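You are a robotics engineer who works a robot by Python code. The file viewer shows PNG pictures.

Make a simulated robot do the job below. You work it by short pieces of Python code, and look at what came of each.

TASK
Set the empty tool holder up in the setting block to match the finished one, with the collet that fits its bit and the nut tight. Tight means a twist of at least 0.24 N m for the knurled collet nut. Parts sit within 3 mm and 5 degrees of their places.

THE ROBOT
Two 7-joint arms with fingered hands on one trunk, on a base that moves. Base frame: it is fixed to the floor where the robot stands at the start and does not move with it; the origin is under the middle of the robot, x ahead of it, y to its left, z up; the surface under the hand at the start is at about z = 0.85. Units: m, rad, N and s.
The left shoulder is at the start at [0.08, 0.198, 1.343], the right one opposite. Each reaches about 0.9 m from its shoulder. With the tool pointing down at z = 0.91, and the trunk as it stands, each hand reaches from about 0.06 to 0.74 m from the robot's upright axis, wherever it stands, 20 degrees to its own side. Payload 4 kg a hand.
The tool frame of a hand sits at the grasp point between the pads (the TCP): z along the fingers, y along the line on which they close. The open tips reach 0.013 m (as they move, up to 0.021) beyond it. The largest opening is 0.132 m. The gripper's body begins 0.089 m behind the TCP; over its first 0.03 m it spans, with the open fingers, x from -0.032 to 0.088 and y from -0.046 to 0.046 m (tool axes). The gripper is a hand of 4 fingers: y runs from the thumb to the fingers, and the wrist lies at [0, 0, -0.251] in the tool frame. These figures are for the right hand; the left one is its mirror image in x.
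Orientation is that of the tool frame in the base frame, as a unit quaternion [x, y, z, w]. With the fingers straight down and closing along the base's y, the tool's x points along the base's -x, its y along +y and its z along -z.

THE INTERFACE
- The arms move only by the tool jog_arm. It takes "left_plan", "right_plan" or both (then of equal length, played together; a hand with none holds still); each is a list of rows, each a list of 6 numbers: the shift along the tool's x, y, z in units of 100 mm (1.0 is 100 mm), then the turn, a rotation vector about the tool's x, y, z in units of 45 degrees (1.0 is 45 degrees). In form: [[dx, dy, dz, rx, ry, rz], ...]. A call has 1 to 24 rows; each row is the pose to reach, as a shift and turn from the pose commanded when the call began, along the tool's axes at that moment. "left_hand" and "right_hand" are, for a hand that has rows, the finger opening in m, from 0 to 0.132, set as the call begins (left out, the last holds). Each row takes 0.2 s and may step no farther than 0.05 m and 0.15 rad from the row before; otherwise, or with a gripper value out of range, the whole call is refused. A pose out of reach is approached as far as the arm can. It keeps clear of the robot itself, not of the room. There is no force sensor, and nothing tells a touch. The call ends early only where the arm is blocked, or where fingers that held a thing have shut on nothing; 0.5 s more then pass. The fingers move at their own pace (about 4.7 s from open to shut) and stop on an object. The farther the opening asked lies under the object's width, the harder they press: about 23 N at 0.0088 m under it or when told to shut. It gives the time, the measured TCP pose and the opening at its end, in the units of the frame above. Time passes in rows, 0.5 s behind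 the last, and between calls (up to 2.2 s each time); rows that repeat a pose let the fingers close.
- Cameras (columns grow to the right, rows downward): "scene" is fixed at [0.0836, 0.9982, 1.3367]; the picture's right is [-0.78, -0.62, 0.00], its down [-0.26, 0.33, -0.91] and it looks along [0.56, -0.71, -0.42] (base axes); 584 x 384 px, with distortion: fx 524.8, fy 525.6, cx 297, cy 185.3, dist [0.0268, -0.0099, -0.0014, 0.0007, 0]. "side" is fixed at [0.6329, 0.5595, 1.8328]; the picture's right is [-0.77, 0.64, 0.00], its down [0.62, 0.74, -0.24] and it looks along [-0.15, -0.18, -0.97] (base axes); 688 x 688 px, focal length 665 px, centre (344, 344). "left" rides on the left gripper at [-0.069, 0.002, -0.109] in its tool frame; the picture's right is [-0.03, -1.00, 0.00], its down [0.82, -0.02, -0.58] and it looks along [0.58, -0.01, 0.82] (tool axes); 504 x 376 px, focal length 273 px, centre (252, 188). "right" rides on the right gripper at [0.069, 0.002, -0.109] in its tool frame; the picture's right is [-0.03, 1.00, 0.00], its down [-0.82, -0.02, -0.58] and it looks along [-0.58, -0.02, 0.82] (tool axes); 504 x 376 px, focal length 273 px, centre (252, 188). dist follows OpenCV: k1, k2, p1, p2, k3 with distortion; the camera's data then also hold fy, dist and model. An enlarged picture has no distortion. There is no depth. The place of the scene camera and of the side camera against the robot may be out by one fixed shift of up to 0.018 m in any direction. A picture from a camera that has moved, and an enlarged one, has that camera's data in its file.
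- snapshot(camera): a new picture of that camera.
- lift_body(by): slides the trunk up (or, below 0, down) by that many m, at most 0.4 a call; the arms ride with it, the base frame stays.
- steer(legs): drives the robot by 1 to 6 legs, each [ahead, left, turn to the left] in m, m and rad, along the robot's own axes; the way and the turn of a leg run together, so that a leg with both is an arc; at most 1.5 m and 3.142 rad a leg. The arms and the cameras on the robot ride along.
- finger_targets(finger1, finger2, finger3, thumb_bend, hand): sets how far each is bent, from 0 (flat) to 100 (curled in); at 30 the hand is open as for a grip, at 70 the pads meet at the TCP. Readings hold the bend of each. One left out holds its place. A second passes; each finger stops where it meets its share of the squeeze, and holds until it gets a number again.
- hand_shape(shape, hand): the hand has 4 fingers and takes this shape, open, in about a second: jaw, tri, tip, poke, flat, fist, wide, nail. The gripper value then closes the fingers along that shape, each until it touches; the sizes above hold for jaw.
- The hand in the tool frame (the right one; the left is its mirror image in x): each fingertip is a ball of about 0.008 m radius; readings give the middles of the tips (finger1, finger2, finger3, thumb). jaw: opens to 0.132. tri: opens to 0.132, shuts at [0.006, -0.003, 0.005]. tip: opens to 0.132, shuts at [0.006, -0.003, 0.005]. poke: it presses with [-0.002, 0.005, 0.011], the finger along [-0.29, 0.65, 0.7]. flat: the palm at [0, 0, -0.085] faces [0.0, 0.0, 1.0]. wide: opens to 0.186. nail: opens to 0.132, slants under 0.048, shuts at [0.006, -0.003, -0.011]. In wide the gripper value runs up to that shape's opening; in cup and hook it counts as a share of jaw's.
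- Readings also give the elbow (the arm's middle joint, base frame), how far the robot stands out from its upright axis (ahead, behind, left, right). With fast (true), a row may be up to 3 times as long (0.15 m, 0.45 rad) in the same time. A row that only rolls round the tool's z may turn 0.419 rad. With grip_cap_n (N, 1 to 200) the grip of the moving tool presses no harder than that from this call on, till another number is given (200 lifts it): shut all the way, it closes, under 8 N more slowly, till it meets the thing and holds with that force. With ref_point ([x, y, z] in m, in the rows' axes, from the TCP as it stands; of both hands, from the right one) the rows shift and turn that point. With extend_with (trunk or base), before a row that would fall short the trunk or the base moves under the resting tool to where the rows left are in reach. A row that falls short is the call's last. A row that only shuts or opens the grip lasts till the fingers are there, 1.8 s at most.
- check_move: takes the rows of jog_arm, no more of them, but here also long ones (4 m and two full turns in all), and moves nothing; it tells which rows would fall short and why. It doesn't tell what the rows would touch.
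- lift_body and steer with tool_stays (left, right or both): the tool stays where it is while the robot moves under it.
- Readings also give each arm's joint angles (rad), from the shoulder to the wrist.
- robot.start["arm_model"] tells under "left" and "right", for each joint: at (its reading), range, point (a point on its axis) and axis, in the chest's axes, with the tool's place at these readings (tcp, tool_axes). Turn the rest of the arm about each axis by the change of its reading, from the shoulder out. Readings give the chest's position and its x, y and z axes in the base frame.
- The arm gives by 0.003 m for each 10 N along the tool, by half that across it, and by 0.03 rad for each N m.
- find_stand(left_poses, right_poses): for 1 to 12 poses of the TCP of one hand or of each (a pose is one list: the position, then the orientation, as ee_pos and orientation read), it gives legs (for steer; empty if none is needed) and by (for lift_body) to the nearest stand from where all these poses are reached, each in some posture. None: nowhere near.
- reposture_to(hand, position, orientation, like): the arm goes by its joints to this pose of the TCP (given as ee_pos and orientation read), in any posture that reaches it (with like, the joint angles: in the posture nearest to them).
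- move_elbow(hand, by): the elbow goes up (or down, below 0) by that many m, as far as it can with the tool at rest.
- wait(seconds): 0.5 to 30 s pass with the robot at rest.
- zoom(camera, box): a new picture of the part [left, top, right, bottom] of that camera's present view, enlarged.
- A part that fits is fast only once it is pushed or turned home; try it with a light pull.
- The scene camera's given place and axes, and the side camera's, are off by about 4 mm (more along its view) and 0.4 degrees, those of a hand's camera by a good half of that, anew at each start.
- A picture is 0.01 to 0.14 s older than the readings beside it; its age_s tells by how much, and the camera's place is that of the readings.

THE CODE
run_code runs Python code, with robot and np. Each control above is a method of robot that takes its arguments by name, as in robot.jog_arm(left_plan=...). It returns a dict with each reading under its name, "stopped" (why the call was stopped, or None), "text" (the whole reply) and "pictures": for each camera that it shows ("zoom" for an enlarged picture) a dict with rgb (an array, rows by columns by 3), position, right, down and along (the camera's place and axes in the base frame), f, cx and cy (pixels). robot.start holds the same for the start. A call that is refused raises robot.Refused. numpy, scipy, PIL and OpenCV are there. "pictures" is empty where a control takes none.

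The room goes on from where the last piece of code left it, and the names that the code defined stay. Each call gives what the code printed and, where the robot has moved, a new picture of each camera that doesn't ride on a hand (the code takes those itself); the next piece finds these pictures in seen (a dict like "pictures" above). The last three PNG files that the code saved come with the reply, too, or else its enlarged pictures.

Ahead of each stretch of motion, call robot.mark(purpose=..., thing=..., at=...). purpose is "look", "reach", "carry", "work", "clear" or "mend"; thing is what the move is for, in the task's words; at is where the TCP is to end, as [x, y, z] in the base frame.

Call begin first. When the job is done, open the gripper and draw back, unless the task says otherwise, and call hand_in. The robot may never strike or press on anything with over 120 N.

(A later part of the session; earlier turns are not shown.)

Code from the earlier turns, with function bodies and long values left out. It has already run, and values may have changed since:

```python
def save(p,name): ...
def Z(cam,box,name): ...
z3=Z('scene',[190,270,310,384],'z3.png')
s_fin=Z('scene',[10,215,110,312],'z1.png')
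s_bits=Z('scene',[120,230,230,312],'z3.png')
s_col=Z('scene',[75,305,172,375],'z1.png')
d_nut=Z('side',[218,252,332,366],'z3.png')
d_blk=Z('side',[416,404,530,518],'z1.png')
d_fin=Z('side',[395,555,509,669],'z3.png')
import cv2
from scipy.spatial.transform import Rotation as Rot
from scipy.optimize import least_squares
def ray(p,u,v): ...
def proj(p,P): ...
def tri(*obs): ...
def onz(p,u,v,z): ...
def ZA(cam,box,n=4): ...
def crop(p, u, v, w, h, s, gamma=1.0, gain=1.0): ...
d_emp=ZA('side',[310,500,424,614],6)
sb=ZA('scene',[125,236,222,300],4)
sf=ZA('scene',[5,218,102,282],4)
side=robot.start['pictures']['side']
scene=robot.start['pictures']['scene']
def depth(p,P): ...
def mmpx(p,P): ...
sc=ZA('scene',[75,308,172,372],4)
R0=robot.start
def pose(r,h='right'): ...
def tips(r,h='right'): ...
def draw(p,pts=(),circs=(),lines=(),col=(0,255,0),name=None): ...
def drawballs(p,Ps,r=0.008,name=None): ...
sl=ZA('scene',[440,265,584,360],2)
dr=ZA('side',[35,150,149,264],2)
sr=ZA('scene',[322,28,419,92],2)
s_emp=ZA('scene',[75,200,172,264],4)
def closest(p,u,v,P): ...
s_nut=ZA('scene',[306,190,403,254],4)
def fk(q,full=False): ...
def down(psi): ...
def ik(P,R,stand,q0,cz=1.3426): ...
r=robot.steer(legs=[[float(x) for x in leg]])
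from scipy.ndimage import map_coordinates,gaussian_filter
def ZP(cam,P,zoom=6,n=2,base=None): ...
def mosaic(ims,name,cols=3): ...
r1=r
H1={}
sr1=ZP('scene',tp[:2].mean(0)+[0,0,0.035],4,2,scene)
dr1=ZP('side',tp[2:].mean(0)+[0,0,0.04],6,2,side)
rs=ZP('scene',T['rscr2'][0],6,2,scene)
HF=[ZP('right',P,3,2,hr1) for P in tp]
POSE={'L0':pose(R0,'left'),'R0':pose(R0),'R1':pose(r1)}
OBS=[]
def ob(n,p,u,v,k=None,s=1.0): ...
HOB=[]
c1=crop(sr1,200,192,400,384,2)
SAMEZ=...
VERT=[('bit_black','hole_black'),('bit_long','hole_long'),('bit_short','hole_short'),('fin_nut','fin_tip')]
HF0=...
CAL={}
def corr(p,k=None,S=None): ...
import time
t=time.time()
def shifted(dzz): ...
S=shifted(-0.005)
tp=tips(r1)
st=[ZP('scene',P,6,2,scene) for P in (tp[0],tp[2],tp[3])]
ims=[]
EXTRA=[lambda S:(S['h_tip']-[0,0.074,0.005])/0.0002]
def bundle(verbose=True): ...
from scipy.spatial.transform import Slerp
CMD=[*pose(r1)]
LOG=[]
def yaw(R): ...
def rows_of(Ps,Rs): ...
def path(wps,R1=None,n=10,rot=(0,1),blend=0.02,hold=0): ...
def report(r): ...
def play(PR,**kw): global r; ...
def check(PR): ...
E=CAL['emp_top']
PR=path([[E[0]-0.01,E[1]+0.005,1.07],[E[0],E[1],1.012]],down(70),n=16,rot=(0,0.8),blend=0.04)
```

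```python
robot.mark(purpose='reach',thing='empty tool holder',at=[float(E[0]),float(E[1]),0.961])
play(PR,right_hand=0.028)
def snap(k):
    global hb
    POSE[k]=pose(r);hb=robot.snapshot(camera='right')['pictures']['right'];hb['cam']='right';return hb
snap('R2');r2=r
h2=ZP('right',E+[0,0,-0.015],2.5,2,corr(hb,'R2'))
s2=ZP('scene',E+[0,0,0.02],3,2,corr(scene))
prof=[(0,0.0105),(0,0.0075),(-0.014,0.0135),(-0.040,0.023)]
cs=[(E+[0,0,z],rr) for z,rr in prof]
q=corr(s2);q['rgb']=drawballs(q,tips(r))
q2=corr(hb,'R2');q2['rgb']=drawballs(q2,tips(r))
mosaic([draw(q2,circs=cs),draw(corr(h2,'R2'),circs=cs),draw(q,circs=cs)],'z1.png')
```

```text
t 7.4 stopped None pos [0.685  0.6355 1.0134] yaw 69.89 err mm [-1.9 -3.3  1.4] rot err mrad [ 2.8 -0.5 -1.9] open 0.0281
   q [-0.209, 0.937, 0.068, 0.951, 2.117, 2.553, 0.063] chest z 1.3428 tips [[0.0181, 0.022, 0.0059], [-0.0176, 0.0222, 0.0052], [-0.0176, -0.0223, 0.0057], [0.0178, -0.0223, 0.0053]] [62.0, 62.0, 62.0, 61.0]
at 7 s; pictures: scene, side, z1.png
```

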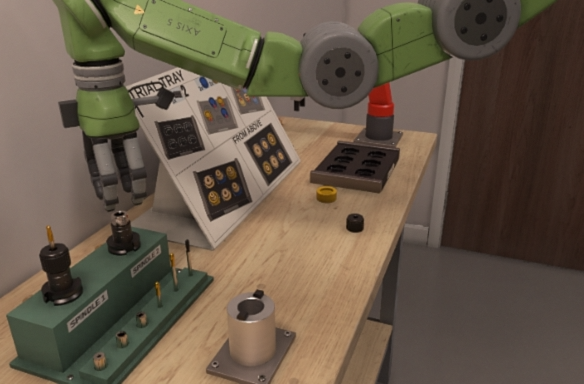

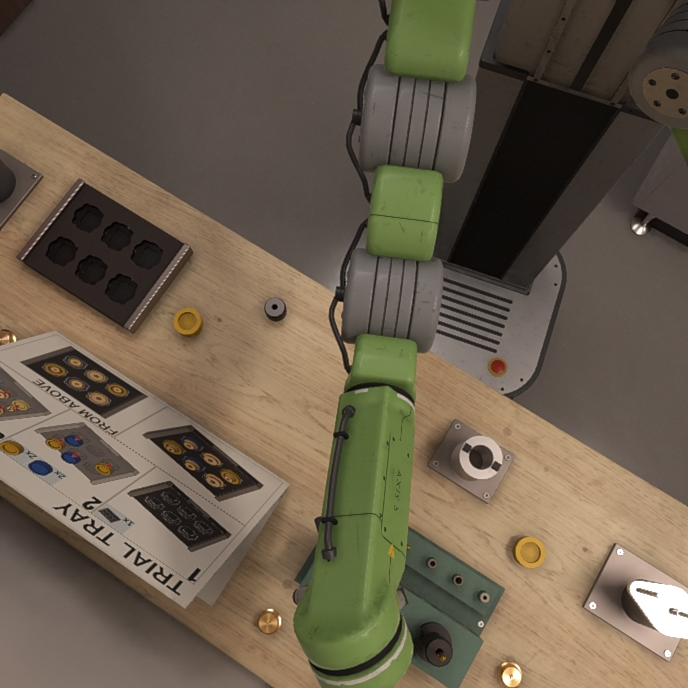

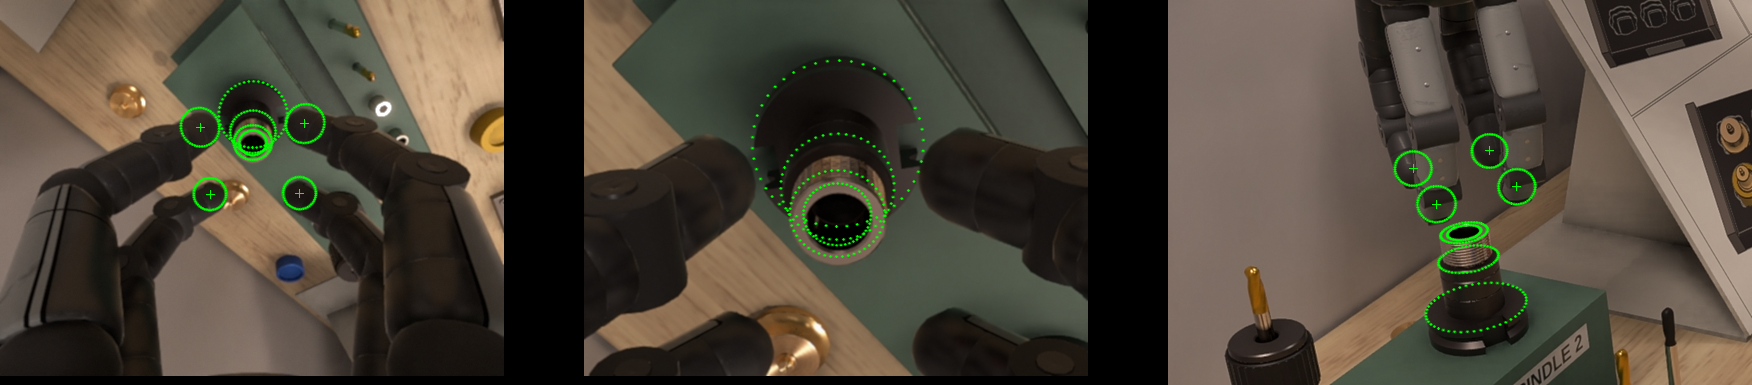

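```python
def rect(q,C,half,res=0.00005,R=None,gamma=1,gain=1):
    # picture resampled on the plane through C (base x to the right, y up)
    n=int(round(half/res));g=(np.arange(2*n+1)-n)*res;X,Y=np.meshgrid(g,-g)
    o=np.stack([X.ravel(),Y.ravel(),0*X.ravel()],1)
    if R is not None:o=R.apply(o)
    uv=proj(q,np.array(C)+o).astype(np.float32)
    im=cv2.remap(np.asarray(q['rgb'],np.float32),uv[:,0].reshape(X.shape),uv[:,1].reshape(X.shape),cv2.INTER_CUBIC)
    return np.clip(255*np.clip(im*gain/255,0,1)**gamma,0,255).astype(np.uint8)
def fitc(q,C,r0,sign,w=0.001,arc=(0,360),fixr=False,its=3,show=None,R=None,gamma=0.7):
    # sign +1: brighter outside
    C=np.array(C,float);g=gaussian_filter(np.asarray(q['rgb'],float).mean(2),0.7);rr=r0
    M=np.eye(3) if R is None else R.as_matrix()
    arcs=arc if isinstance(arc,list) else [arc]
    th=np.radians(np.concatenate([np.arange(a,b,3.) for a,b in arcs]));U=np.stack([np.cos(th),np.sin(th),0*th],1)
    for it in range(its):
        ww=w if it==0 else min(w,max(w/2,0.0005))
        s=np.linspace(rr-ww,rr+ww,61);P=C+(U[:,None,:]*s[None,:,None])@M.T
        uv=proj(q,P.reshape(-1,3));I=map_coordinates(g,[uv[:,1],uv[:,0]],order=3,mode='nearest').reshape(len(th),-1)
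        G=np.gradient(I,axis=1);G=np.abs(G) if sign==0 else G*sign
        pts=U[:,:2]*s[G.argmax(1)][:,None]
        f=lambda x:np.r_[np.linalg.norm(pts-x[:2],axis=1)-(r0 if fixr else x[2]),(x[2]-r0)*1e-3]*1e4
        so=least_squares(f,[0,0,rr],loss='cauchy',f_scale=1,x_scale=1e-4);x=so.x
        C=C+M@[x[0],x[1],0];pts=pts-x[:2];rr=r0 if fixr else x[2]
    if show is not None:
        half=rr*1.7;res=half/200;im=rect(q,C,half,res,R,gamma=gamma)
        for a,b in pts:cv2.circle(im,(int(round(200+a/res)),int(round(200-b/res))),1,(0,255,0),-1)
        cv2.drawMarker(im,(200,200),(255,0,0),cv2.MARKER_CROSS,12,1);show.append(im)
    return C,rr,float(np.median(np.abs(so.fun))/10)
ims=[]
q0=corr(hb,'R2')
a=ZP('right',E,5,2,q0);b=ZP('right',CAL['col_mid'],6,2,q0);c=ZP('right',CAL['rc1'],6,2,q0);d=ZP('right',CAL['bit_long'],6,2,q0)
fa=fitc(corr(a,'R2'),E+[0,0.0008,0],0.0074,1,0.0015,show=ims);print(fa,(fa[0]-E)*1000)
fb=fitc(corr(b,'R2'),CAL['col_mid'],0.0039,1,0.002,show=ims);print(fb,(fb[0]-CAL['col_mid'])*1000)
f_=fitc(corr(d_emp),E,0.0074,1,0.001,show=ims);print(f_,(f_[0]-E)*1000)
f_=fitc(corr(s_emp),E,0.0074,1,0.001,show=ims);print(f_,(f_[0]-E)*1000)
ims+= [draw(corr(c,'R2'),[CAL['rc1']]),draw(corr(d,'R2'),[CAL['bit_long']])]
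mosaic(ims,'z1.png')
print(r['text'])
```

```text
(array([0.6873, 0.6407, 0.9799]), np.float64(0.00714721534706519), 0.05176373630139033) [0.3404 1.8553 0.    ]
(array([0.5878, 0.6923, 0.8873]), np.float64(0.003742862521409009), 0.031784850701252476) [1.0152 1.3693 0.    ]
(array([0.687 , 0.6387, 0.9799]), np.float64(0.007346987775527206), 0.08373205341809242) [ 0.0398 -0.1074  0.    ]
(array([0.687 , 0.6389, 0.9799]), np.float64(0.0068761967539400495), 0.1241070358133263) [0.1155 0.092  0.    ]
time: 7.4
left_ee_pos: [-0.0134, 0.8616, 0.9866]
left_orientation: [-0.26, 0.966, -0.001, -0.001]
left_gripper_width: 0.1319
left_shape: jaw
left_bend: [30.0, 30.0, 30.0, 30.0]
left_fingertips: [[-0.0177, 0.0743, 0.0048], [0.0182, 0.0736, 0.005], [0.0181, -0.074, 0.0053], [-0.0178, -0.0742, 0.0049]]
left_joint angles: [1.255, -0.874, 1.552, 1.382, 1.847, 2.861, 2.164]
left_elbow: [0.0453, 0.5814, 1.1265]
right_ee_pos: [0.685, 0.6355, 1.0134]
right_orientation: [-0.573, 0.82, 0.001, 0.001]
right_gripper_width: 0.0281
right_shape: jaw
right_bend: [62.0, 62.0, 62.0, 61.0]
right_fingertips: [[0.0181, 0.022, 0.0059], [-0.0176, 0.0222, 0.0052], [-0.0176, -0.0223, 0.0057], [0.0178, -0.0223, 0.0053]]
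right_joint angles: [-0.209, 0.937, 0.068, 0.951, 2.117, 2.553, 0.063]
right_elbow: [0.4636, 0.4354, 1.1811]
right joints allow a turn about the tool's z of: [2.967, -3.316]
trunk travel left (down, up): [-0.752, 0.088]
robot x, y, heading: [0.0803, 0.3632, 0.527]
stands out: [0.723, 0.275, 0.558, 0.277]
chest position: [0.0797, 0.3683, 1.3428]
chest axes: [[0.8641, 0.5033, -0.0021], [-0.5033, 0.8641, -0.0008], [0.0014, 0.0018, 1.0]]
at 7 s; pictures: z1.png
```

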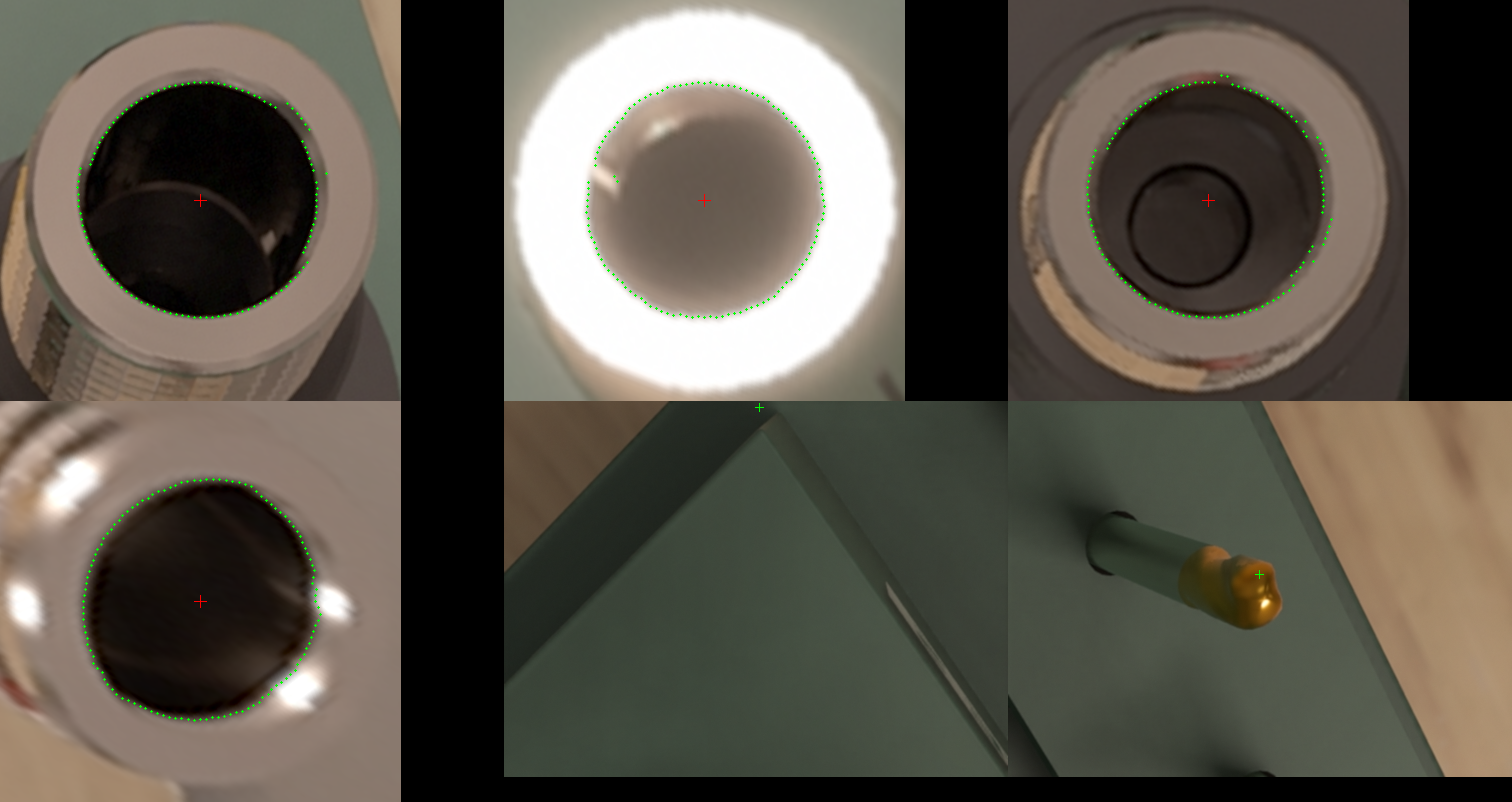

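```python
ims=[]
fa=fitc(corr(a,'R2'),fa[0]+[0.0002,0.0004,0],0.0103,-1,0.0006,arc=(-30,170),show=ims);print(fa,(fa[0]-E)*1000)
f_=fitc(corr(d_emp),E,0.0103,-1,0.0006,arc=(-40,140),show=ims);print(f_,(f_[0]-E)*1000)
ob('emp_top',a,*proj(corr(a,'R2'),fa[0]),'R2',2)
ob('col_mid',b,*proj(corr(b,'R2'),fb[0]),'R2',1)
ob('rc1',c,257,28,'R2',3);ob('hole_long',d,106,142,'R2',3)
e=ZP('right',CAL['hole_short'],6,2,q0)
ims.append(draw(corr(e,'R2'),[CAL['hole_short']]))
def locate(k,obs,sig=(0.002,0.003)):
    # obs: (world point, hand picture, u, v, sigma)
    def f(x):
        S=dict(CAL);S['e_'+k]=x
        return np.concatenate([(proj(corr(p,k,S),P)-[u,v])/s for P,p,u,v,s in obs]+[x/np.r_[[sig[0]]*3,[sig[1]]*3]])
    so=least_squares(f,np.zeros(6),x_scale=1e-3);CAL['e_'+k]=so.x
    print('pose error mm/mrad',(so.x*1000).round(2),'res',so.fun[:-6].round(1))
    return POSE[k][0]+so.x[:3],Rot.from_rotvec(so.x[3:])*POSE[k][1]
pt,Rt=locate('R2',[(CAL[o[0]],o[1],o[2],o[3],o[5]) for o in OBS if o[4]=='R2'])
print(pt,(Rt*down(70).inv()).as_rotvec()*1000)
tt=pt+Rt.apply(np.array(r['right_fingertips']))
s2=ZP('scene',tt.mean(0),6,2,corr(scene))
ims.append(drawballs(crop(corr(s2),292,192,584,384,1,0.6,1.3),tt))
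mosaic(ims,'z1.png',2)
```

```text
(array([0.6874, 0.6411, 0.9799]), np.float64(0.010271222327461225), 0.03224316618876885) [0.5126 2.3001 0.    ]
(array([0.6877, 0.6391, 0.9799]), np.float64(0.010379680153923111), 0.05752180818866838) [0.8071 0.3298 0.    ]
pose error mm/mrad [-0.4  -2.12 -0.04  3.69  3.04  0.31] res [-0.5 -1.1  0.5  0.3 -0.4  0.7 -0.1 -0.1]
[0.6846 0.6334 1.0134] [ 6.4671  2.5543 -1.616 ]
at 7 s; pictures: z1.png
```

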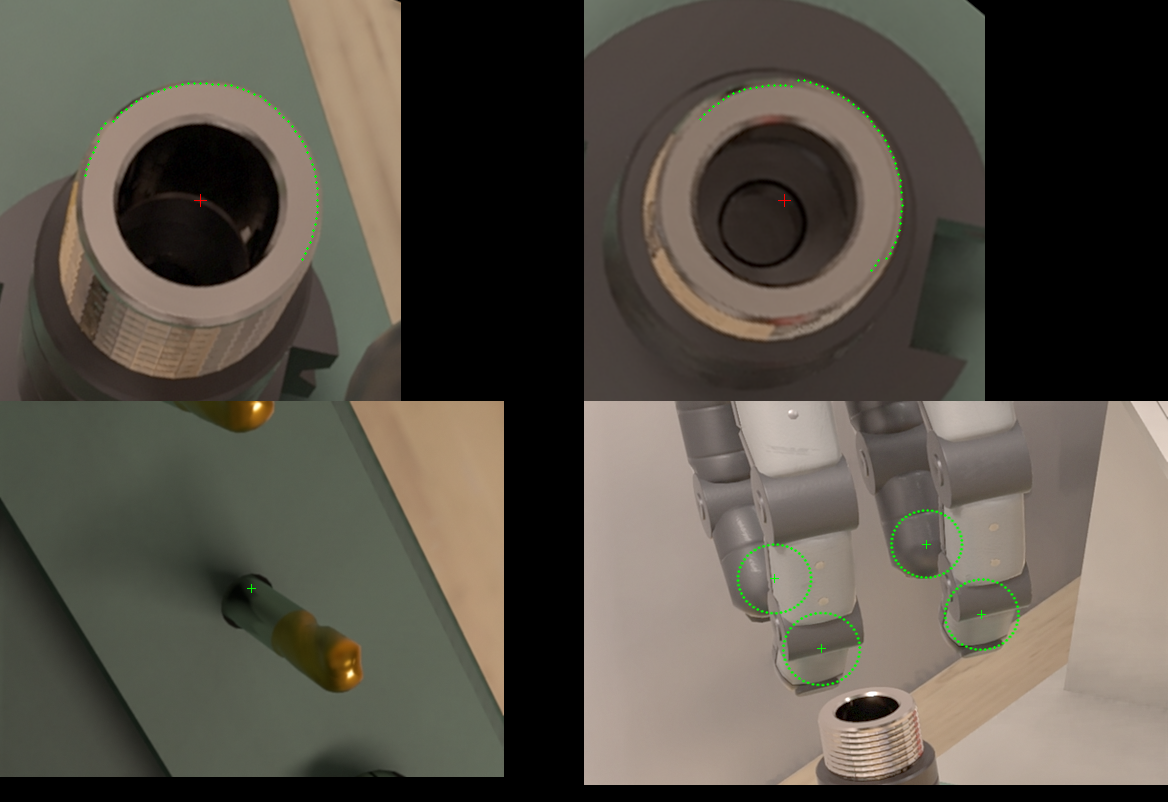

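```python
CMD[0]=pt.copy();CMD[1]=Rot.from_rotvec([0.005,0.001,-0.0017])*down(70)
PR=path([[E[0],E[1],0.995],[E[0],E[1],0.960]],down(70),n=8,blend=0.01)
play(PR)
snap('R3');q0=corr(hb,'R3')
ims=[]
a=ZP('right',E,3,2,q0)
fa=fitc(corr(a,'R3'),E+[0.0005,0.002,0],0.0072,1,0.002)
fa=fitc(corr(a,'R3'),fa[0]+[0.0002,0.0004,0],0.0103,-1,0.0008,arc=(-30,170),fixr=True,show=ims);print(fa,(fa[0]-E)*1000)
pt,Rt=locate('R3',[(E,a,*proj(corr(a,'R3'),fa[0]),1)])
print(pt,'holder in tool',Rt.inv().apply(E-pt))
tt=pt+Rt.apply(np.array(r['right_fingertips']))
s2=ZP('scene',tt.mean(0),6,2,corr(scene))
ims.append(drawballs(crop(corr(s2),292,192,584,384,1,0.6,1.3),tt));ims.append(hb['rgb'])
mosaic(ims,'z1.png',3)
```

```text
t 9.3 stopped None pos [0.6894 0.6414 0.9578] yaw 69.79 err mm [ 2.5  2.6 -2.2] rot err mrad [-9.3 -4.1 -3.6] open 0.0281
   q [-0.218, 0.976, -0.054, 0.883, 2.311, 2.272, 0.271] chest z 1.3428 tips [[0.0181, 0.022, 0.0059], [-0.0176, 0.0222, 0.0052], [-0.0176, -0.0223, 0.0057], [0.0178, -0.0223, 0.0053]] [62.0, 62.0, 62.0, 61.0]
(array([0.6862, 0.6409, 0.9799]), 0.0103, 0.07509442177015564) [-0.6839  2.1376  0.    ]
pose error mm/mrad [ 0.9  -1.56 -0.83  0.08  0.04  0.01] res [-0. -0.]
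[0.6903 0.6398 0.957 ] holder in tool [ 0.0023  0.0027 -0.0229]
at 9 s; pictures: scene, side, z1.png
```

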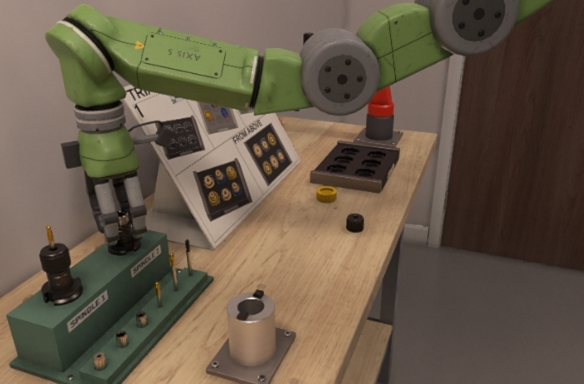

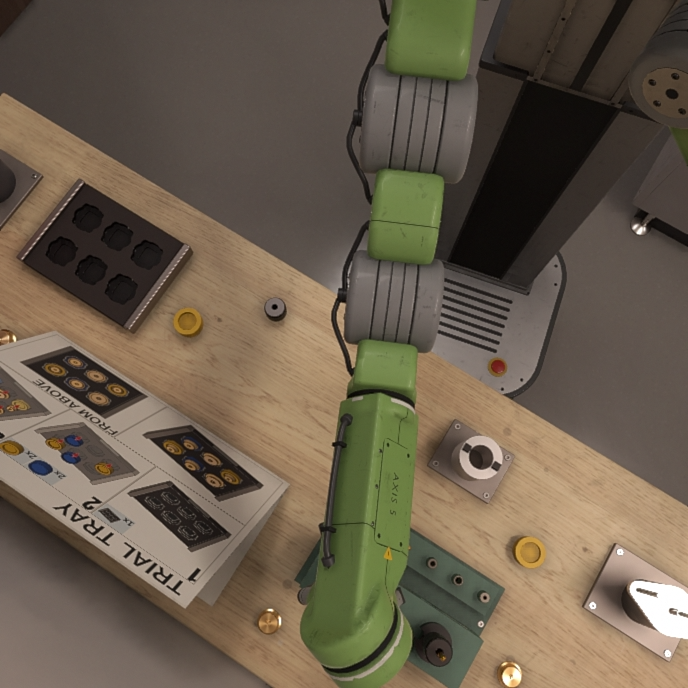

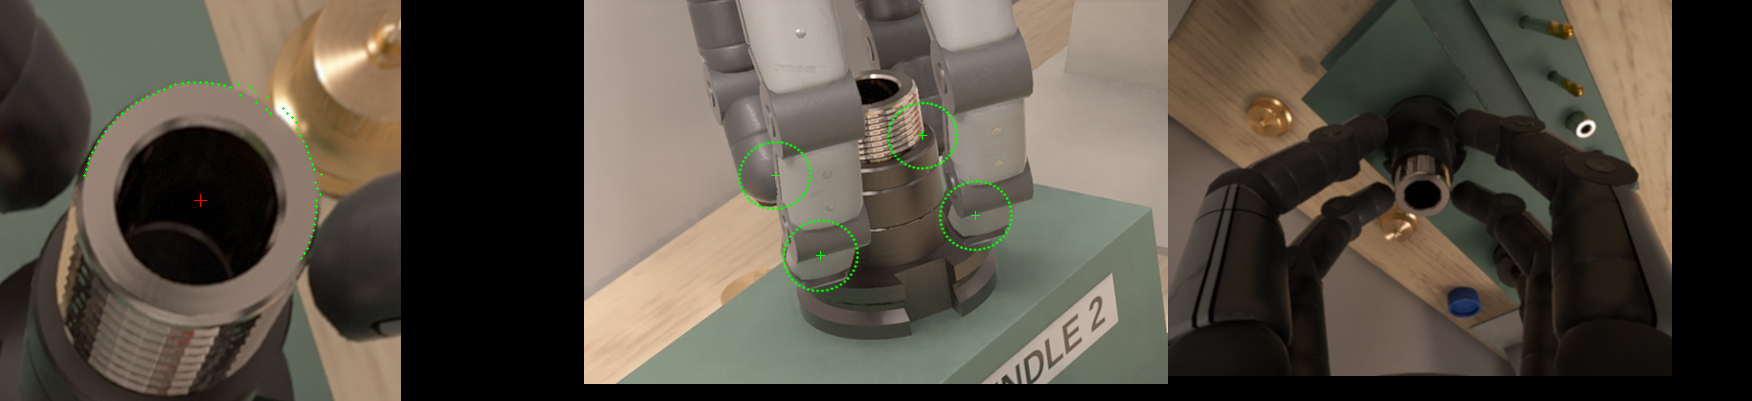

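```python
x=robot.snapshot(camera='right');print(x.keys());print(x['text']);print(x['pictures']['right']['position'],hb['position'],a['position']);print(x['pictures']['right']['along'],hb['along'],a['along'])
a2=ZP('right',E,3,2,q0)
f2=fitc(corr(a2,'R3'),E,0.0103,-1,0.001,arc=(-30,170),fixr=True);print((f2[0]-E)*1000)
print(proj(corr(a2,'R3'),f2[0]),proj(corr(a,'R3'),E),a['cx'],a2['cx'],a['cy'],a2['cy'])
print(r['text'])
for rr_ in (R0,r1,r2,r):
    t_,Rm=fk(rr_['right_joint angles']);A=np.array(rr_['chest axes']).T
    print(np.array(rr_['chest position'])+A@t_-rr_['right_ee_pos'])
```

```text
dict_keys(['stopped', 'text', 'taken', 'pictures'])
taken
[0.6618 0.5789 1.0697] [0.6618 0.5789 1.0697] [0.6618 0.5789 1.0697]
[ 0.2131  0.53   -0.8209] [ 0.2131  0.53   -0.8209] [ 0.2131  0.53   -0.8209]
[ 0.032  -0.1108  0.    ]
[263.9296 198.1806] [264.4828 198.7674] 258.0 258.0 174.5 174.5
time: 9.3
left_ee_pos: [-0.0133, 0.8616, 0.9866]
left_orientation: [-0.26, 0.966, -0.001, -0.001]
left_gripper_width: 0.1319
left_shape: jaw
left_bend: [30.0, 30.0, 30.0, 30.0]
left_fingertips: [[-0.0177, 0.0743, 0.0048], [0.0182, 0.0736, 0.005], [0.0181, -0.074, 0.0053], [-0.0178, -0.0742, 0.0049]]
left_joint angles: [1.255, -0.874, 1.552, 1.384, 1.848, 2.861, 2.164]
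left_elbow: [0.0453, 0.5814, 1.1265]
right_ee_pos: [0.6894, 0.6414, 0.9578]
right_orientation: [-0.572, 0.82, -0.005, -0.001]
right_gripper_width: 0.0281
right_shape: jaw
right_bend: [62.0, 62.0, 62.0, 61.0]
right_fingertips: [[0.0181, 0.022, 0.0059], [-0.0176, 0.0222, 0.0052], [-0.0176, -0.0223, 0.0057], [0.0178, -0.0223, 0.0053]]
right_joint angles: [-0.218, 0.976, -0.054, 0.883, 2.311, 2.272, 0.271]
right_elbow: [0.4613, 0.4332, 1.1764]
right joints allow a turn about the tool's z of: [2.618, -3.316]
trunk travel left (down, up): [-0.752, 0.088]
robot x, y, heading: [0.0803, 0.3632, 0.527]
stands out: [0.728, 0.275, 0.558, 0.278]
chest position: [0.0798, 0.3683, 1.3428]
chest axes: [[0.8641, 0.5033, -0.0022], [-0.5033, 0.8641, -0.0008], [0.0015, 0.0018, 1.0]]
[-0.0027  0.0009  0.0007]
[-0.0004 -0.0025  0.0016]
[ 0.001  -0.0017  0.0003]
[-0.0008 -0.0012  0.0025]
at 9 s; pictures: 116_zoom.png, 117_zoom.png
```

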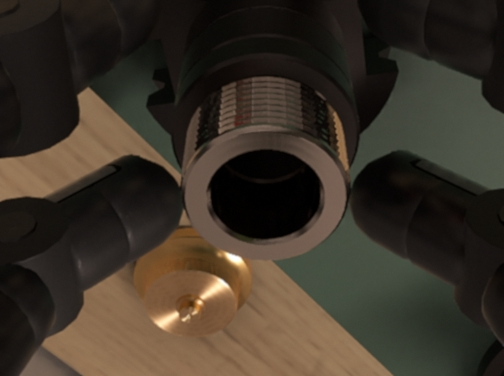

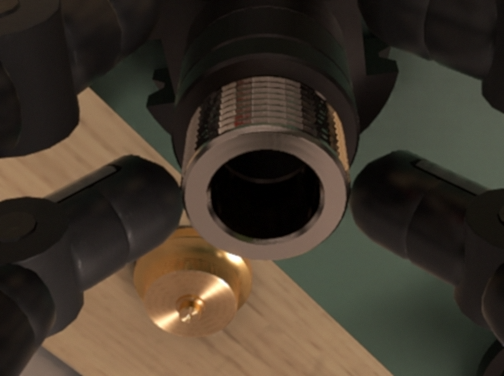

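```python
CMD[0]=pt.copy();CMD[1]=Rot.from_rotvec([-0.004,-0.002,0])*down(70)
play(path([[E[0],E[1],0.959]],down(70),n=2),right_hand=0.016)
def holder_in_hand(k,Ew,psi):
    snap(k);CAL.pop('e_'+k,None);q0=corr(hb,k);ims=[]
    a=ZP('right',Ew,3,2,q0)
    fa=fitc(corr(a,k),Ew,0.0072,1,0.003,its=4)
    fa=fitc(corr(a,k),fa[0]+0.0004*np.array([np.cos(np.radians(psi)),np.sin(np.radians(psi)),0]),0.0103,-1,0.0008,arc=(psi-100,psi+100),show=ims);print(fa,(fa[0]-Ew)*1000)
    return a,fa,ims
a,fa,ims=holder_in_hand('R4',E,70)
pt,Rt=locate('R4',[(E,a,*proj(corr(a,'R4'),fa[0]),1)])
print(pt,'holder in tool',Rt.inv().apply(E-pt))
tt=pt+Rt.apply(np.array(r['right_fingertips']))
s2=ZP('scene',tt.mean(0),6,2,corr(scene))
ims.append(drawballs(crop(corr(s2),292,192,584,384,1,0.6,1.3),tt));ims.append(hb['rgb'])
mosaic(ims,'z1.png',3)
```

```text
t 10.2 stopped None pos [0.6855 0.6411 0.9606] yaw 69.80 err mm [-1.4  2.3  1.6] rot err mrad [-2.3  3.3 -3.6] open 0.0143
   q [-0.216, 0.956, -0.04, 0.908, 2.299, 2.304, 0.253] chest z 1.3428 tips [[0.0173, 0.0134, 0.0044], [-0.0176, 0.0138, 0.005], [-0.0188, -0.0128, 0.0043], [0.0177, -0.0142, 0.0057]] [68.0, 67.0, 68.0, 66.0]
(array([0.6854, 0.6391, 0.9799]), np.float64(0.01019195703918941), 0.03405979127350366) [-1.4832  0.3363  0.    ]
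pose error mm/mrad [ 1.44 -0.43  0.14  0.02  0.06  0.01] res [-0.  0.]
[0.6869 0.6407 0.9607] holder in tool [ 0.0018 -0.0006 -0.0191]
at 10 s; pictures: scene, side, z1.png
```

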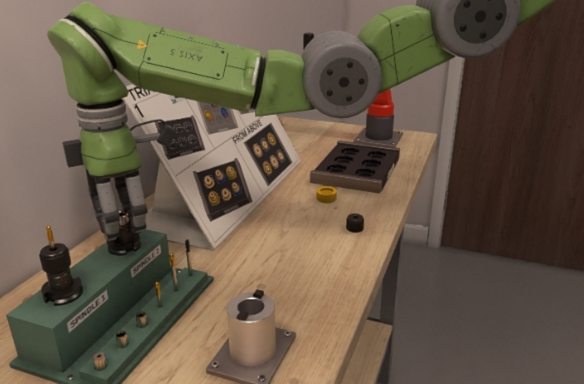

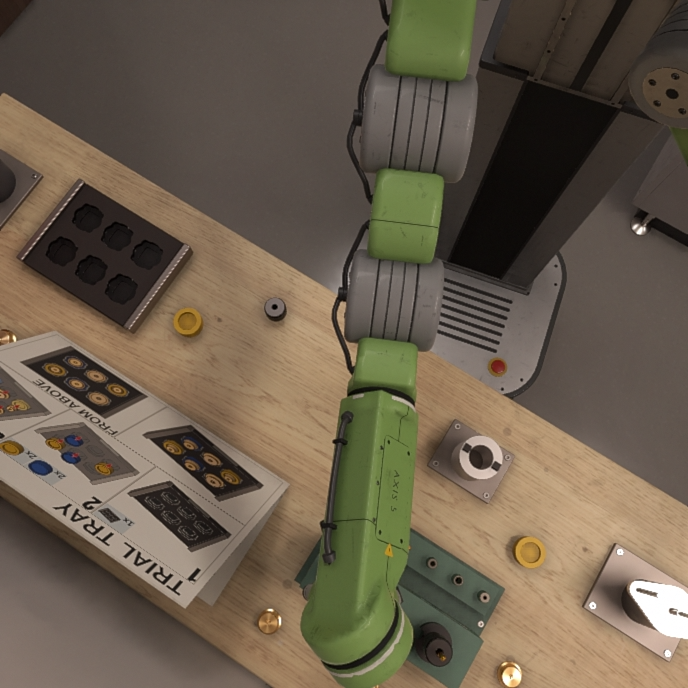

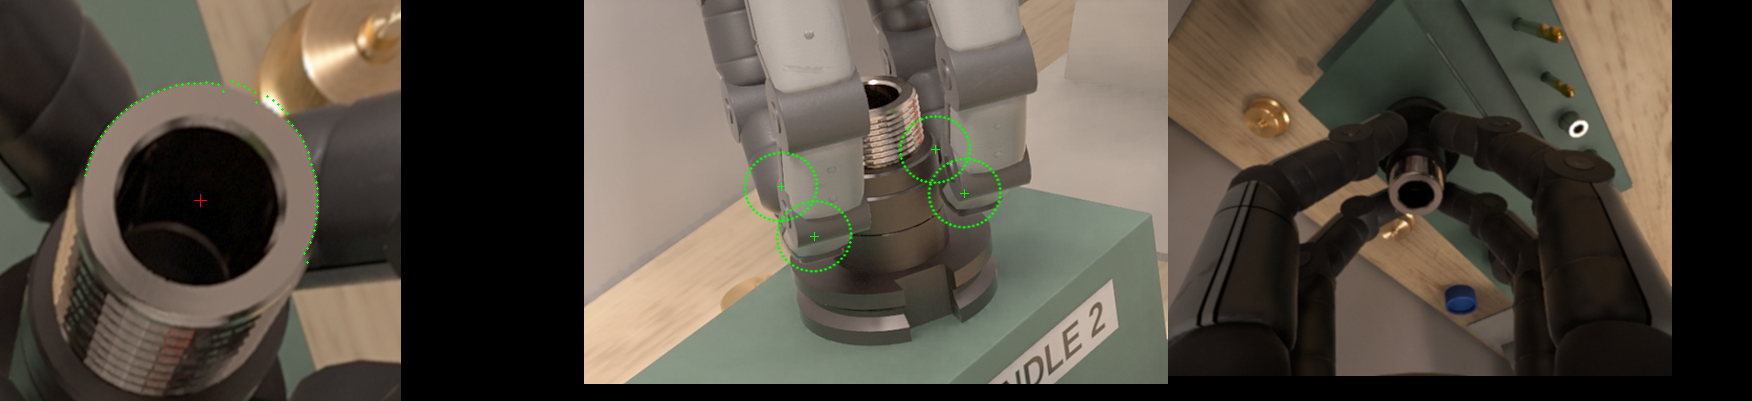

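```python
CMD[0]=pt.copy()
play(path([[E[0],E[1]+0.0003,0.9605]],down(70),n=1,hold=3),right_hand=0.0,grip_cap_n=18)
a,fa,ims=holder_in_hand('R5',E,70)
pt,Rt=locate('R5',[(E,a,*proj(corr(a,'R5'),fa[0]),1)])
print(pt,'holder in tool',Rt.inv().apply(E-pt))
tt=pt+Rt.apply(np.array(r['right_fingertips']))
s2=ZP('scene',tt.mean(0),6,2,corr(scene))
q=crop(corr(s2),292,192,584,384,1,0.6,1.3);q['rgb']=drawballs(q,tt)
ims.append(draw(q,circs=[(E+[0,0,-0.054],0.023)]));ims.append(hb['rgb'])
mosaic(ims,'z1.png',3)
```

```text
t 11.5 stopped None pos [0.6856 0.6413 0.959 ] yaw 69.80 err mm [-1.3  2.2 -1.5] rot err mrad [-2.3  3.3 -3.6] open 0.0001
   q [-0.216, 0.951, -0.038, 0.913, 2.297, 2.306, 0.248] chest z 1.3429 tips [[0.0178, 0.0048, 0.0039], [-0.0185, 0.0029, 0.0036], [-0.0183, -0.0038, 0.0038], [0.0191, -0.0046, 0.0047]] [71.0, 72.0, 72.0, 70.0]
(array([0.685 , 0.6387, 0.9799]), np.float64(0.010261139559635365), 0.017954594563938595) [-1.8768 -0.1082  0.    ]
pose error mm/mrad [ 1.76 -0.16  0.39  0.01  0.08  0.01] res [-0.1  0. ]
[0.6874 0.6411 0.9594] holder in tool [ 0.0024 -0.0003 -0.0205]
at 11 s; pictures: scene, side, z1.png
```

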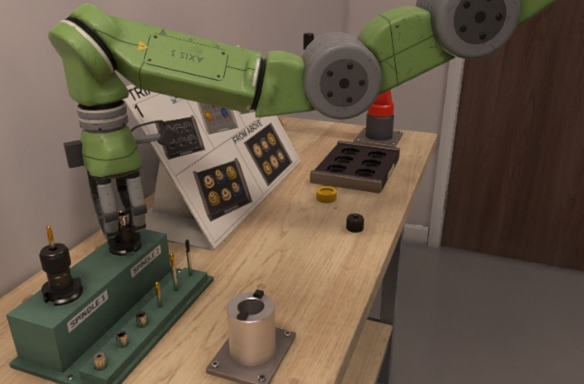

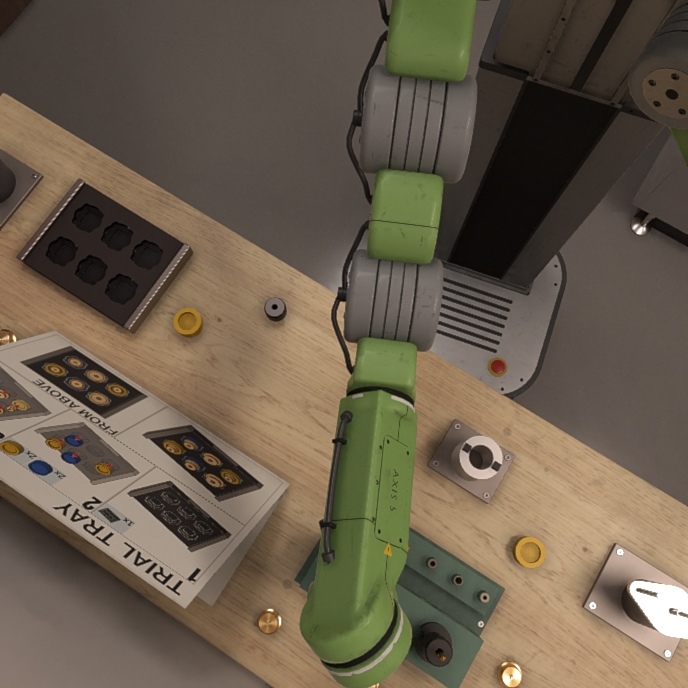

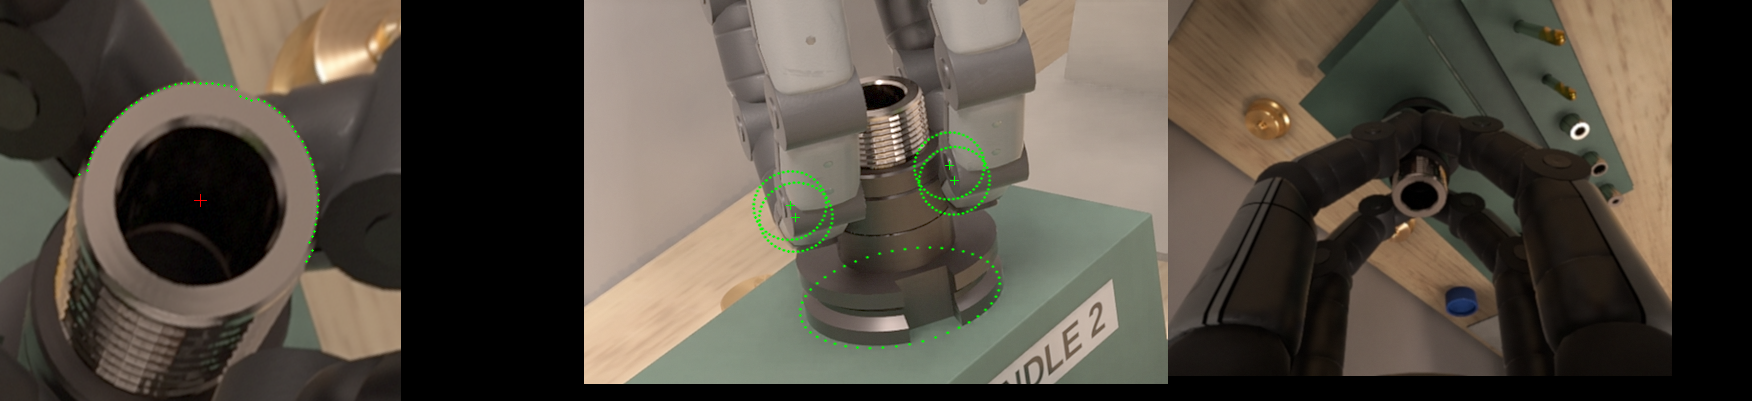

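```python
a5=a;hb5=hb;uv5=proj(corr(hb,'R5'),E)
robot.mark(purpose='carry',thing='empty tool holder',at=[0.450,0.6265,0.960])
play(path([CMD[0]+[0,-0.0005,0.025]],n=5))
snap('R6')
s2=ZP('scene',E+[0,0,-0.02],4,2,corr(scene))
mosaic([crop(corr(s2),292,192,584,384,1,0.6,1.3)['rgb'],crop(hb5,252,170,160,130,3,0.6)['rgb'],crop(hb,252,170,160,130,3,0.6)['rgb']],'z1.png',3)
```

```text
t 13.0 stopped None pos [0.6846 0.6381 0.9843] yaw 69.80 err mm [-2.3 -0.5 -1.2] rot err mrad [-2.3  3.3 -3.6] open 0.0001
   q [-0.213, 0.941, 0.016, 0.935, 2.213, 2.426, 0.162] chest z 1.3429 tips [[0.0178, 0.0019, 0.0037], [-0.0179, 0.0037, 0.0059], [-0.0186, -0.0011, 0.0033], [0.0183, -0.0029, 0.0049]] [73.0, 71.0, 73.0, 70.0]
at 13 s; pictures: scene, side, z1.png
```

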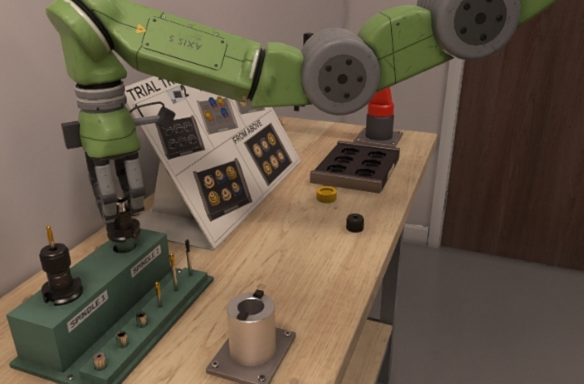

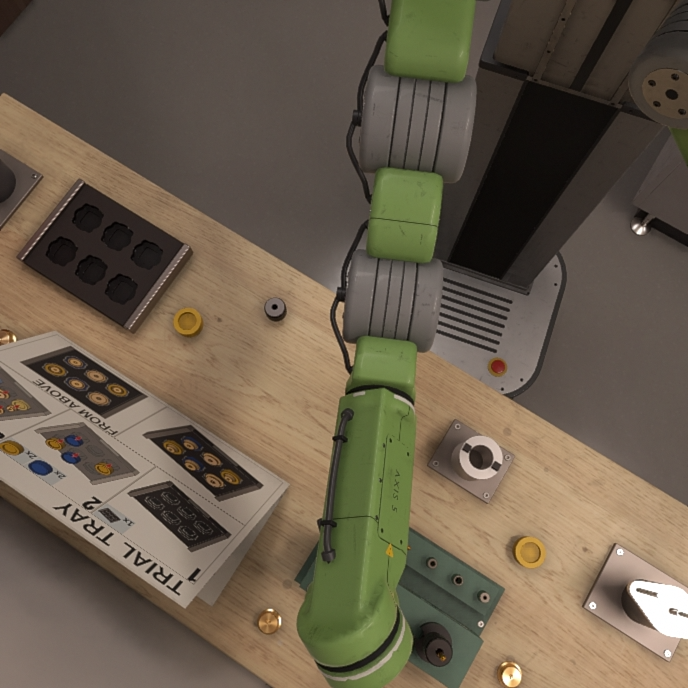

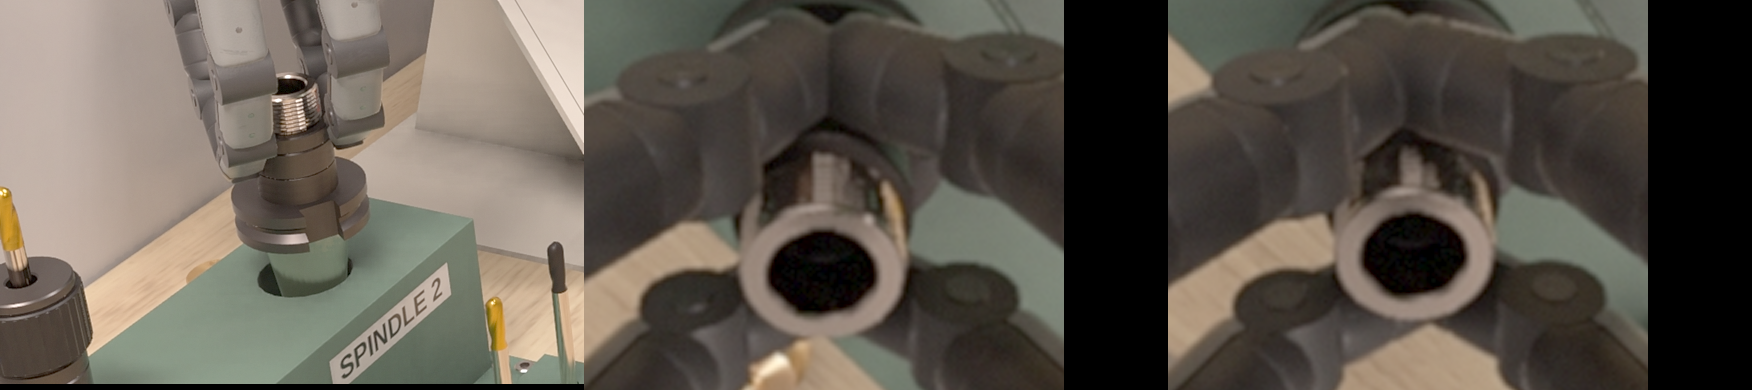

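```python
hb6=hb
def toolcam(p,k):
    # the picture with its camera expressed in the tool frame
    S=dict(CAL);S.pop('e_'+k,None);q=corr(p,k,S);P,R=POSE[k];Ri=R.inv();q['position']=Ri.apply(q['position']-P)
    for a_ in ('right','down','along'):q[a_]=Ri.apply(q[a_])
    return q
def top_in_tool(p,k,z=-0.018):
    q=toolcam(p,k);f=fitc(q,[0.001,0,z],0.0072,1,0.003,its=4)
    f=fitc(q,f[0]+[-0.0004,0,0],f[1]*10.3/7.15,-1,0.0008,arc=(70,290))
    return q['position']+(f[0]-q['position'])*0.01025/f[1],f
snap('R6');a=ZP('right',E+[0,0,0.02],3,2,corr(hb,'R6'))
for p,k in ((hb5,'R5'),(a5,'R5'),(hb6,'R6'),(hb,'R6'),(a,'R6')):print(top_in_tool(p,k))
s3=ZP('scene',E+[0,0,-0.02],4,2,corr(scene))
print('diff',np.abs(s3['rgb']-s2['rgb'])[150:260,220:380].mean(),cv2.phaseCorrelate(s2['rgb'][180:250,230:380].mean(2),s3['rgb'][180:250,230:380].mean(2)))
s4=ZP('scene',E+[0,0,-0.01],6,2,corr(scene))
mosaic([crop(corr(s3),292,192,584,384,1,0.6,1.3)['rgb'],crop(corr(s4),292,192,584,384,1,0.6,1.3)['rgb'],crop(a,252,188,504,376,1,0.6)['rgb']],'z1.png',3)
```

```text
(array([ 0.0046, -0.0004, -0.023 ]), (array([ 0.0009, -0.0005, -0.018 ]), np.float64(0.010869778693594933), 0.034248549391340324))
(array([ 0.0027, -0.0003, -0.0209]), (array([ 0.0005, -0.0004, -0.018 ]), np.float64(0.010598362889294714), 0.018756500666952322))
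(array([ 0.0001, -0.0001, -0.0171]), (array([ 0.0008, -0.0001, -0.018 ]), np.float64(0.010144871817224113), 0.04638509372582346))
(array([ 0.0001, -0.0001, -0.0171]), (array([ 0.0008, -0.0001, -0.018 ]), np.float64(0.010140549866670177), 0.0486271046637992))
(array([-0.001 ,  0.    , -0.0157]), (array([ 0.0006,  0.0001, -0.018 ]), np.float64(0.00998861433689502), 0.03656315204721497))
diff 0.6341098484848485 ((0.004292962848793991, 0.012268346280862374), 0.9954019974578451)
at 13 s; pictures: z1.png
```

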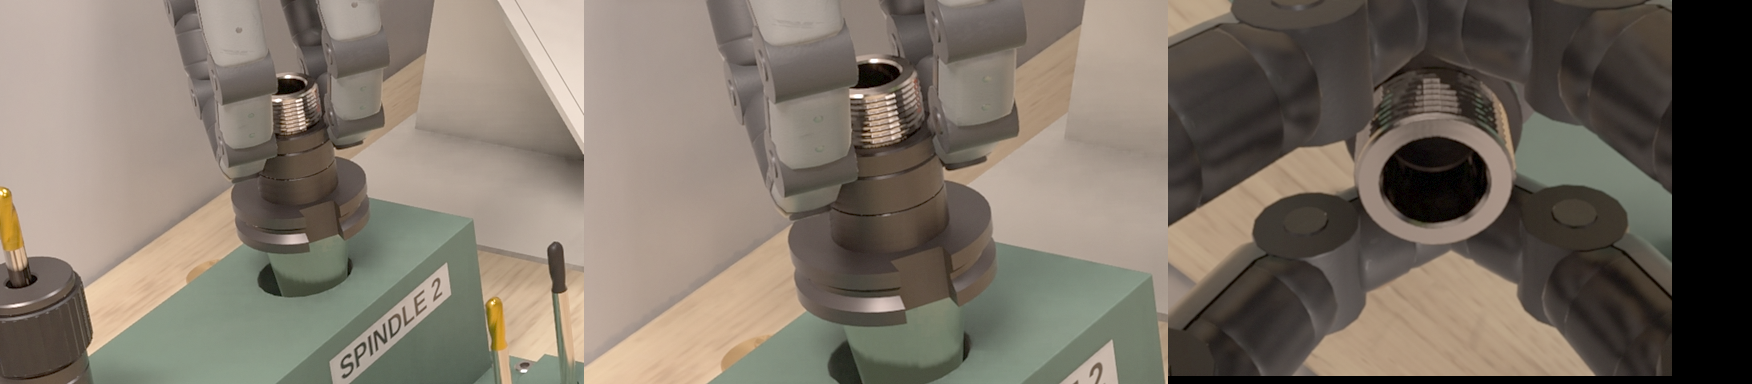

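```python
robot.mark(purpose='mend',thing='empty tool holder',at=[0.693,0.656,0.959])
play(path([CMD[0]+[0,0,-0.0205]],n=5))
s2=ZP('scene',E+[0,0,-0.025],6,2,corr(scene))
q=crop(corr(s2),292,192,584,384,1.5,0.6,1.3)
draw(q,circs=[(E+[0,0,-0.054],0.023),(E,0.0103)],name='z1.png')
```

```text
t 14.3 stopped None pos [0.6852 0.638  0.9653] yaw 69.80 err mm [-1.7 -0.6  0.3] rot err mrad [-2.3  3.3 -3.6] open 0.0001
   q [-0.213, 0.939, -0.019, 0.925, 2.276, 2.339, 0.225] chest z 1.3429 tips [[0.0186, 0.0016, 0.0024], [-0.0178, 0.0044, 0.0046], [-0.0181, -0.0014, 0.0029], [0.0187, -0.0049, 0.0064]] [73.0, 71.0, 73.0, 70.0]
at 14 s; pictures: scene, side, z1.png
```

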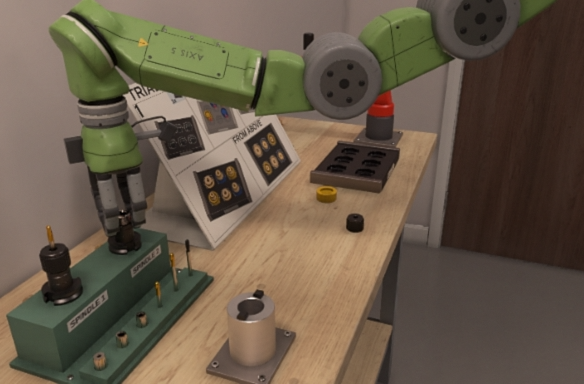

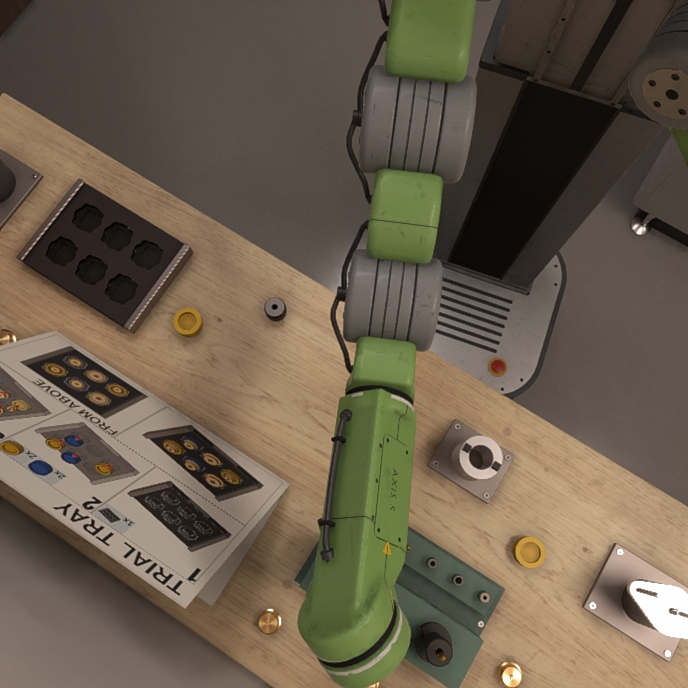

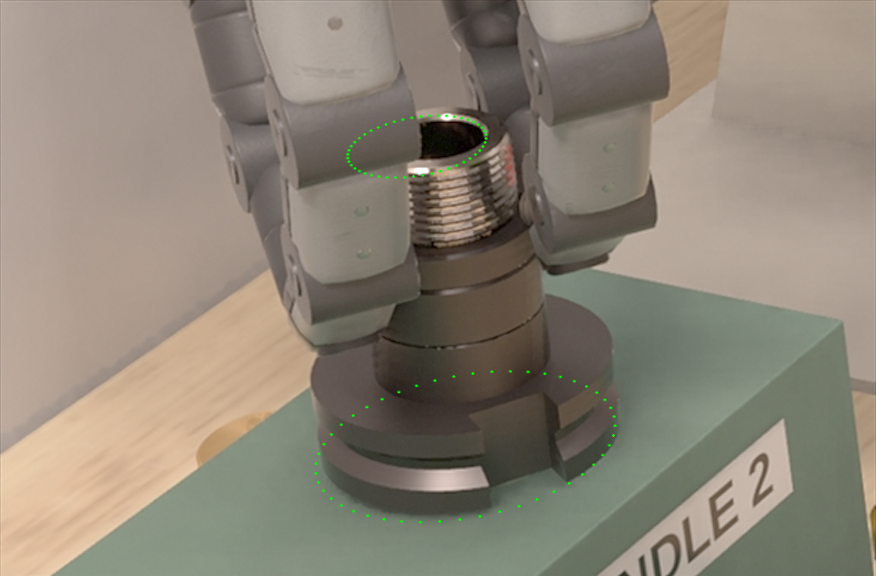

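```python
CMD[0]=np.array([0.6865,0.6372,0.9654])
G=E+down(70).apply([-0.018,0,0]);G[2]=0.959
P0=CMD[0]+[0,0,-0.0012]
Ps=[P0]*5+[P0+(G-P0)*f for f in (0.05,0.2,0.45,0.75,0.93,1)]
play((Ps,[CMD[1]]*len(Ps)),right_hand=0.042,grip_cap_n=200)
def scene_top(Ew,show=None,arc=(-140,40)):
    s=ZP('scene',Ew+[0,0,-0.025],6,2,corr(scene));return s
a,fa,ims=holder_in_hand('R7',E,70)
pt,Rt=locate('R7',[(E,a,*proj(corr(a,'R7'),fa[0]),1)])
print(pt,'holder in tool',Rt.inv().apply(E-pt))
tt=pt+Rt.apply(np.array(r['right_fingertips']))
s2=ZP('scene',E+[0,0,-0.025],6,2,corr(scene))
q=crop(corr(s2),292,192,584,384,1,0.6,1.3);q['rgb']=drawballs(q,tt)
ims.append(draw(q,circs=[(E+[0,0,-0.054],0.023),(E,0.0103)]));ims.append(drawballs(toolcam(hb,'R7'),np.array(r['right_fingertips'])))
mosaic(ims,'z1.png',3)
```

```text
t 16.7 stopped None pos [0.6913 0.655  0.9586] yaw 69.80 err mm [-1.8 -0.7 -0.4] rot err mrad [-3.4  4.9 -3.6] open 0.0434
   q [-0.229, 1.056, -0.091, 0.78, 2.379, 2.178, 0.342] chest z 1.3429 tips [[0.0175, 0.0291, 0.0054], [-0.0175, 0.0291, 0.0054], [-0.0179, -0.0295, 0.0046], [0.0182, -0.0291, 0.0053]] [57.0, 57.0, 57.0, 57.0]
(array([0.6877, 0.6402, 0.9799]), np.float64(0.009992158174964183), 0.06649162201073297) [0.8024 1.3768 0.    ]
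pose error mm/mrad [-0.64 -1.02 -0.67  0.07 -0.04 -0.01] res [ 0. -0.]
[0.6907 0.654  0.9579] holder in tool [ 0.0156 -0.0017 -0.0219]
at 17 s; pictures: scene, side, z1.png
```

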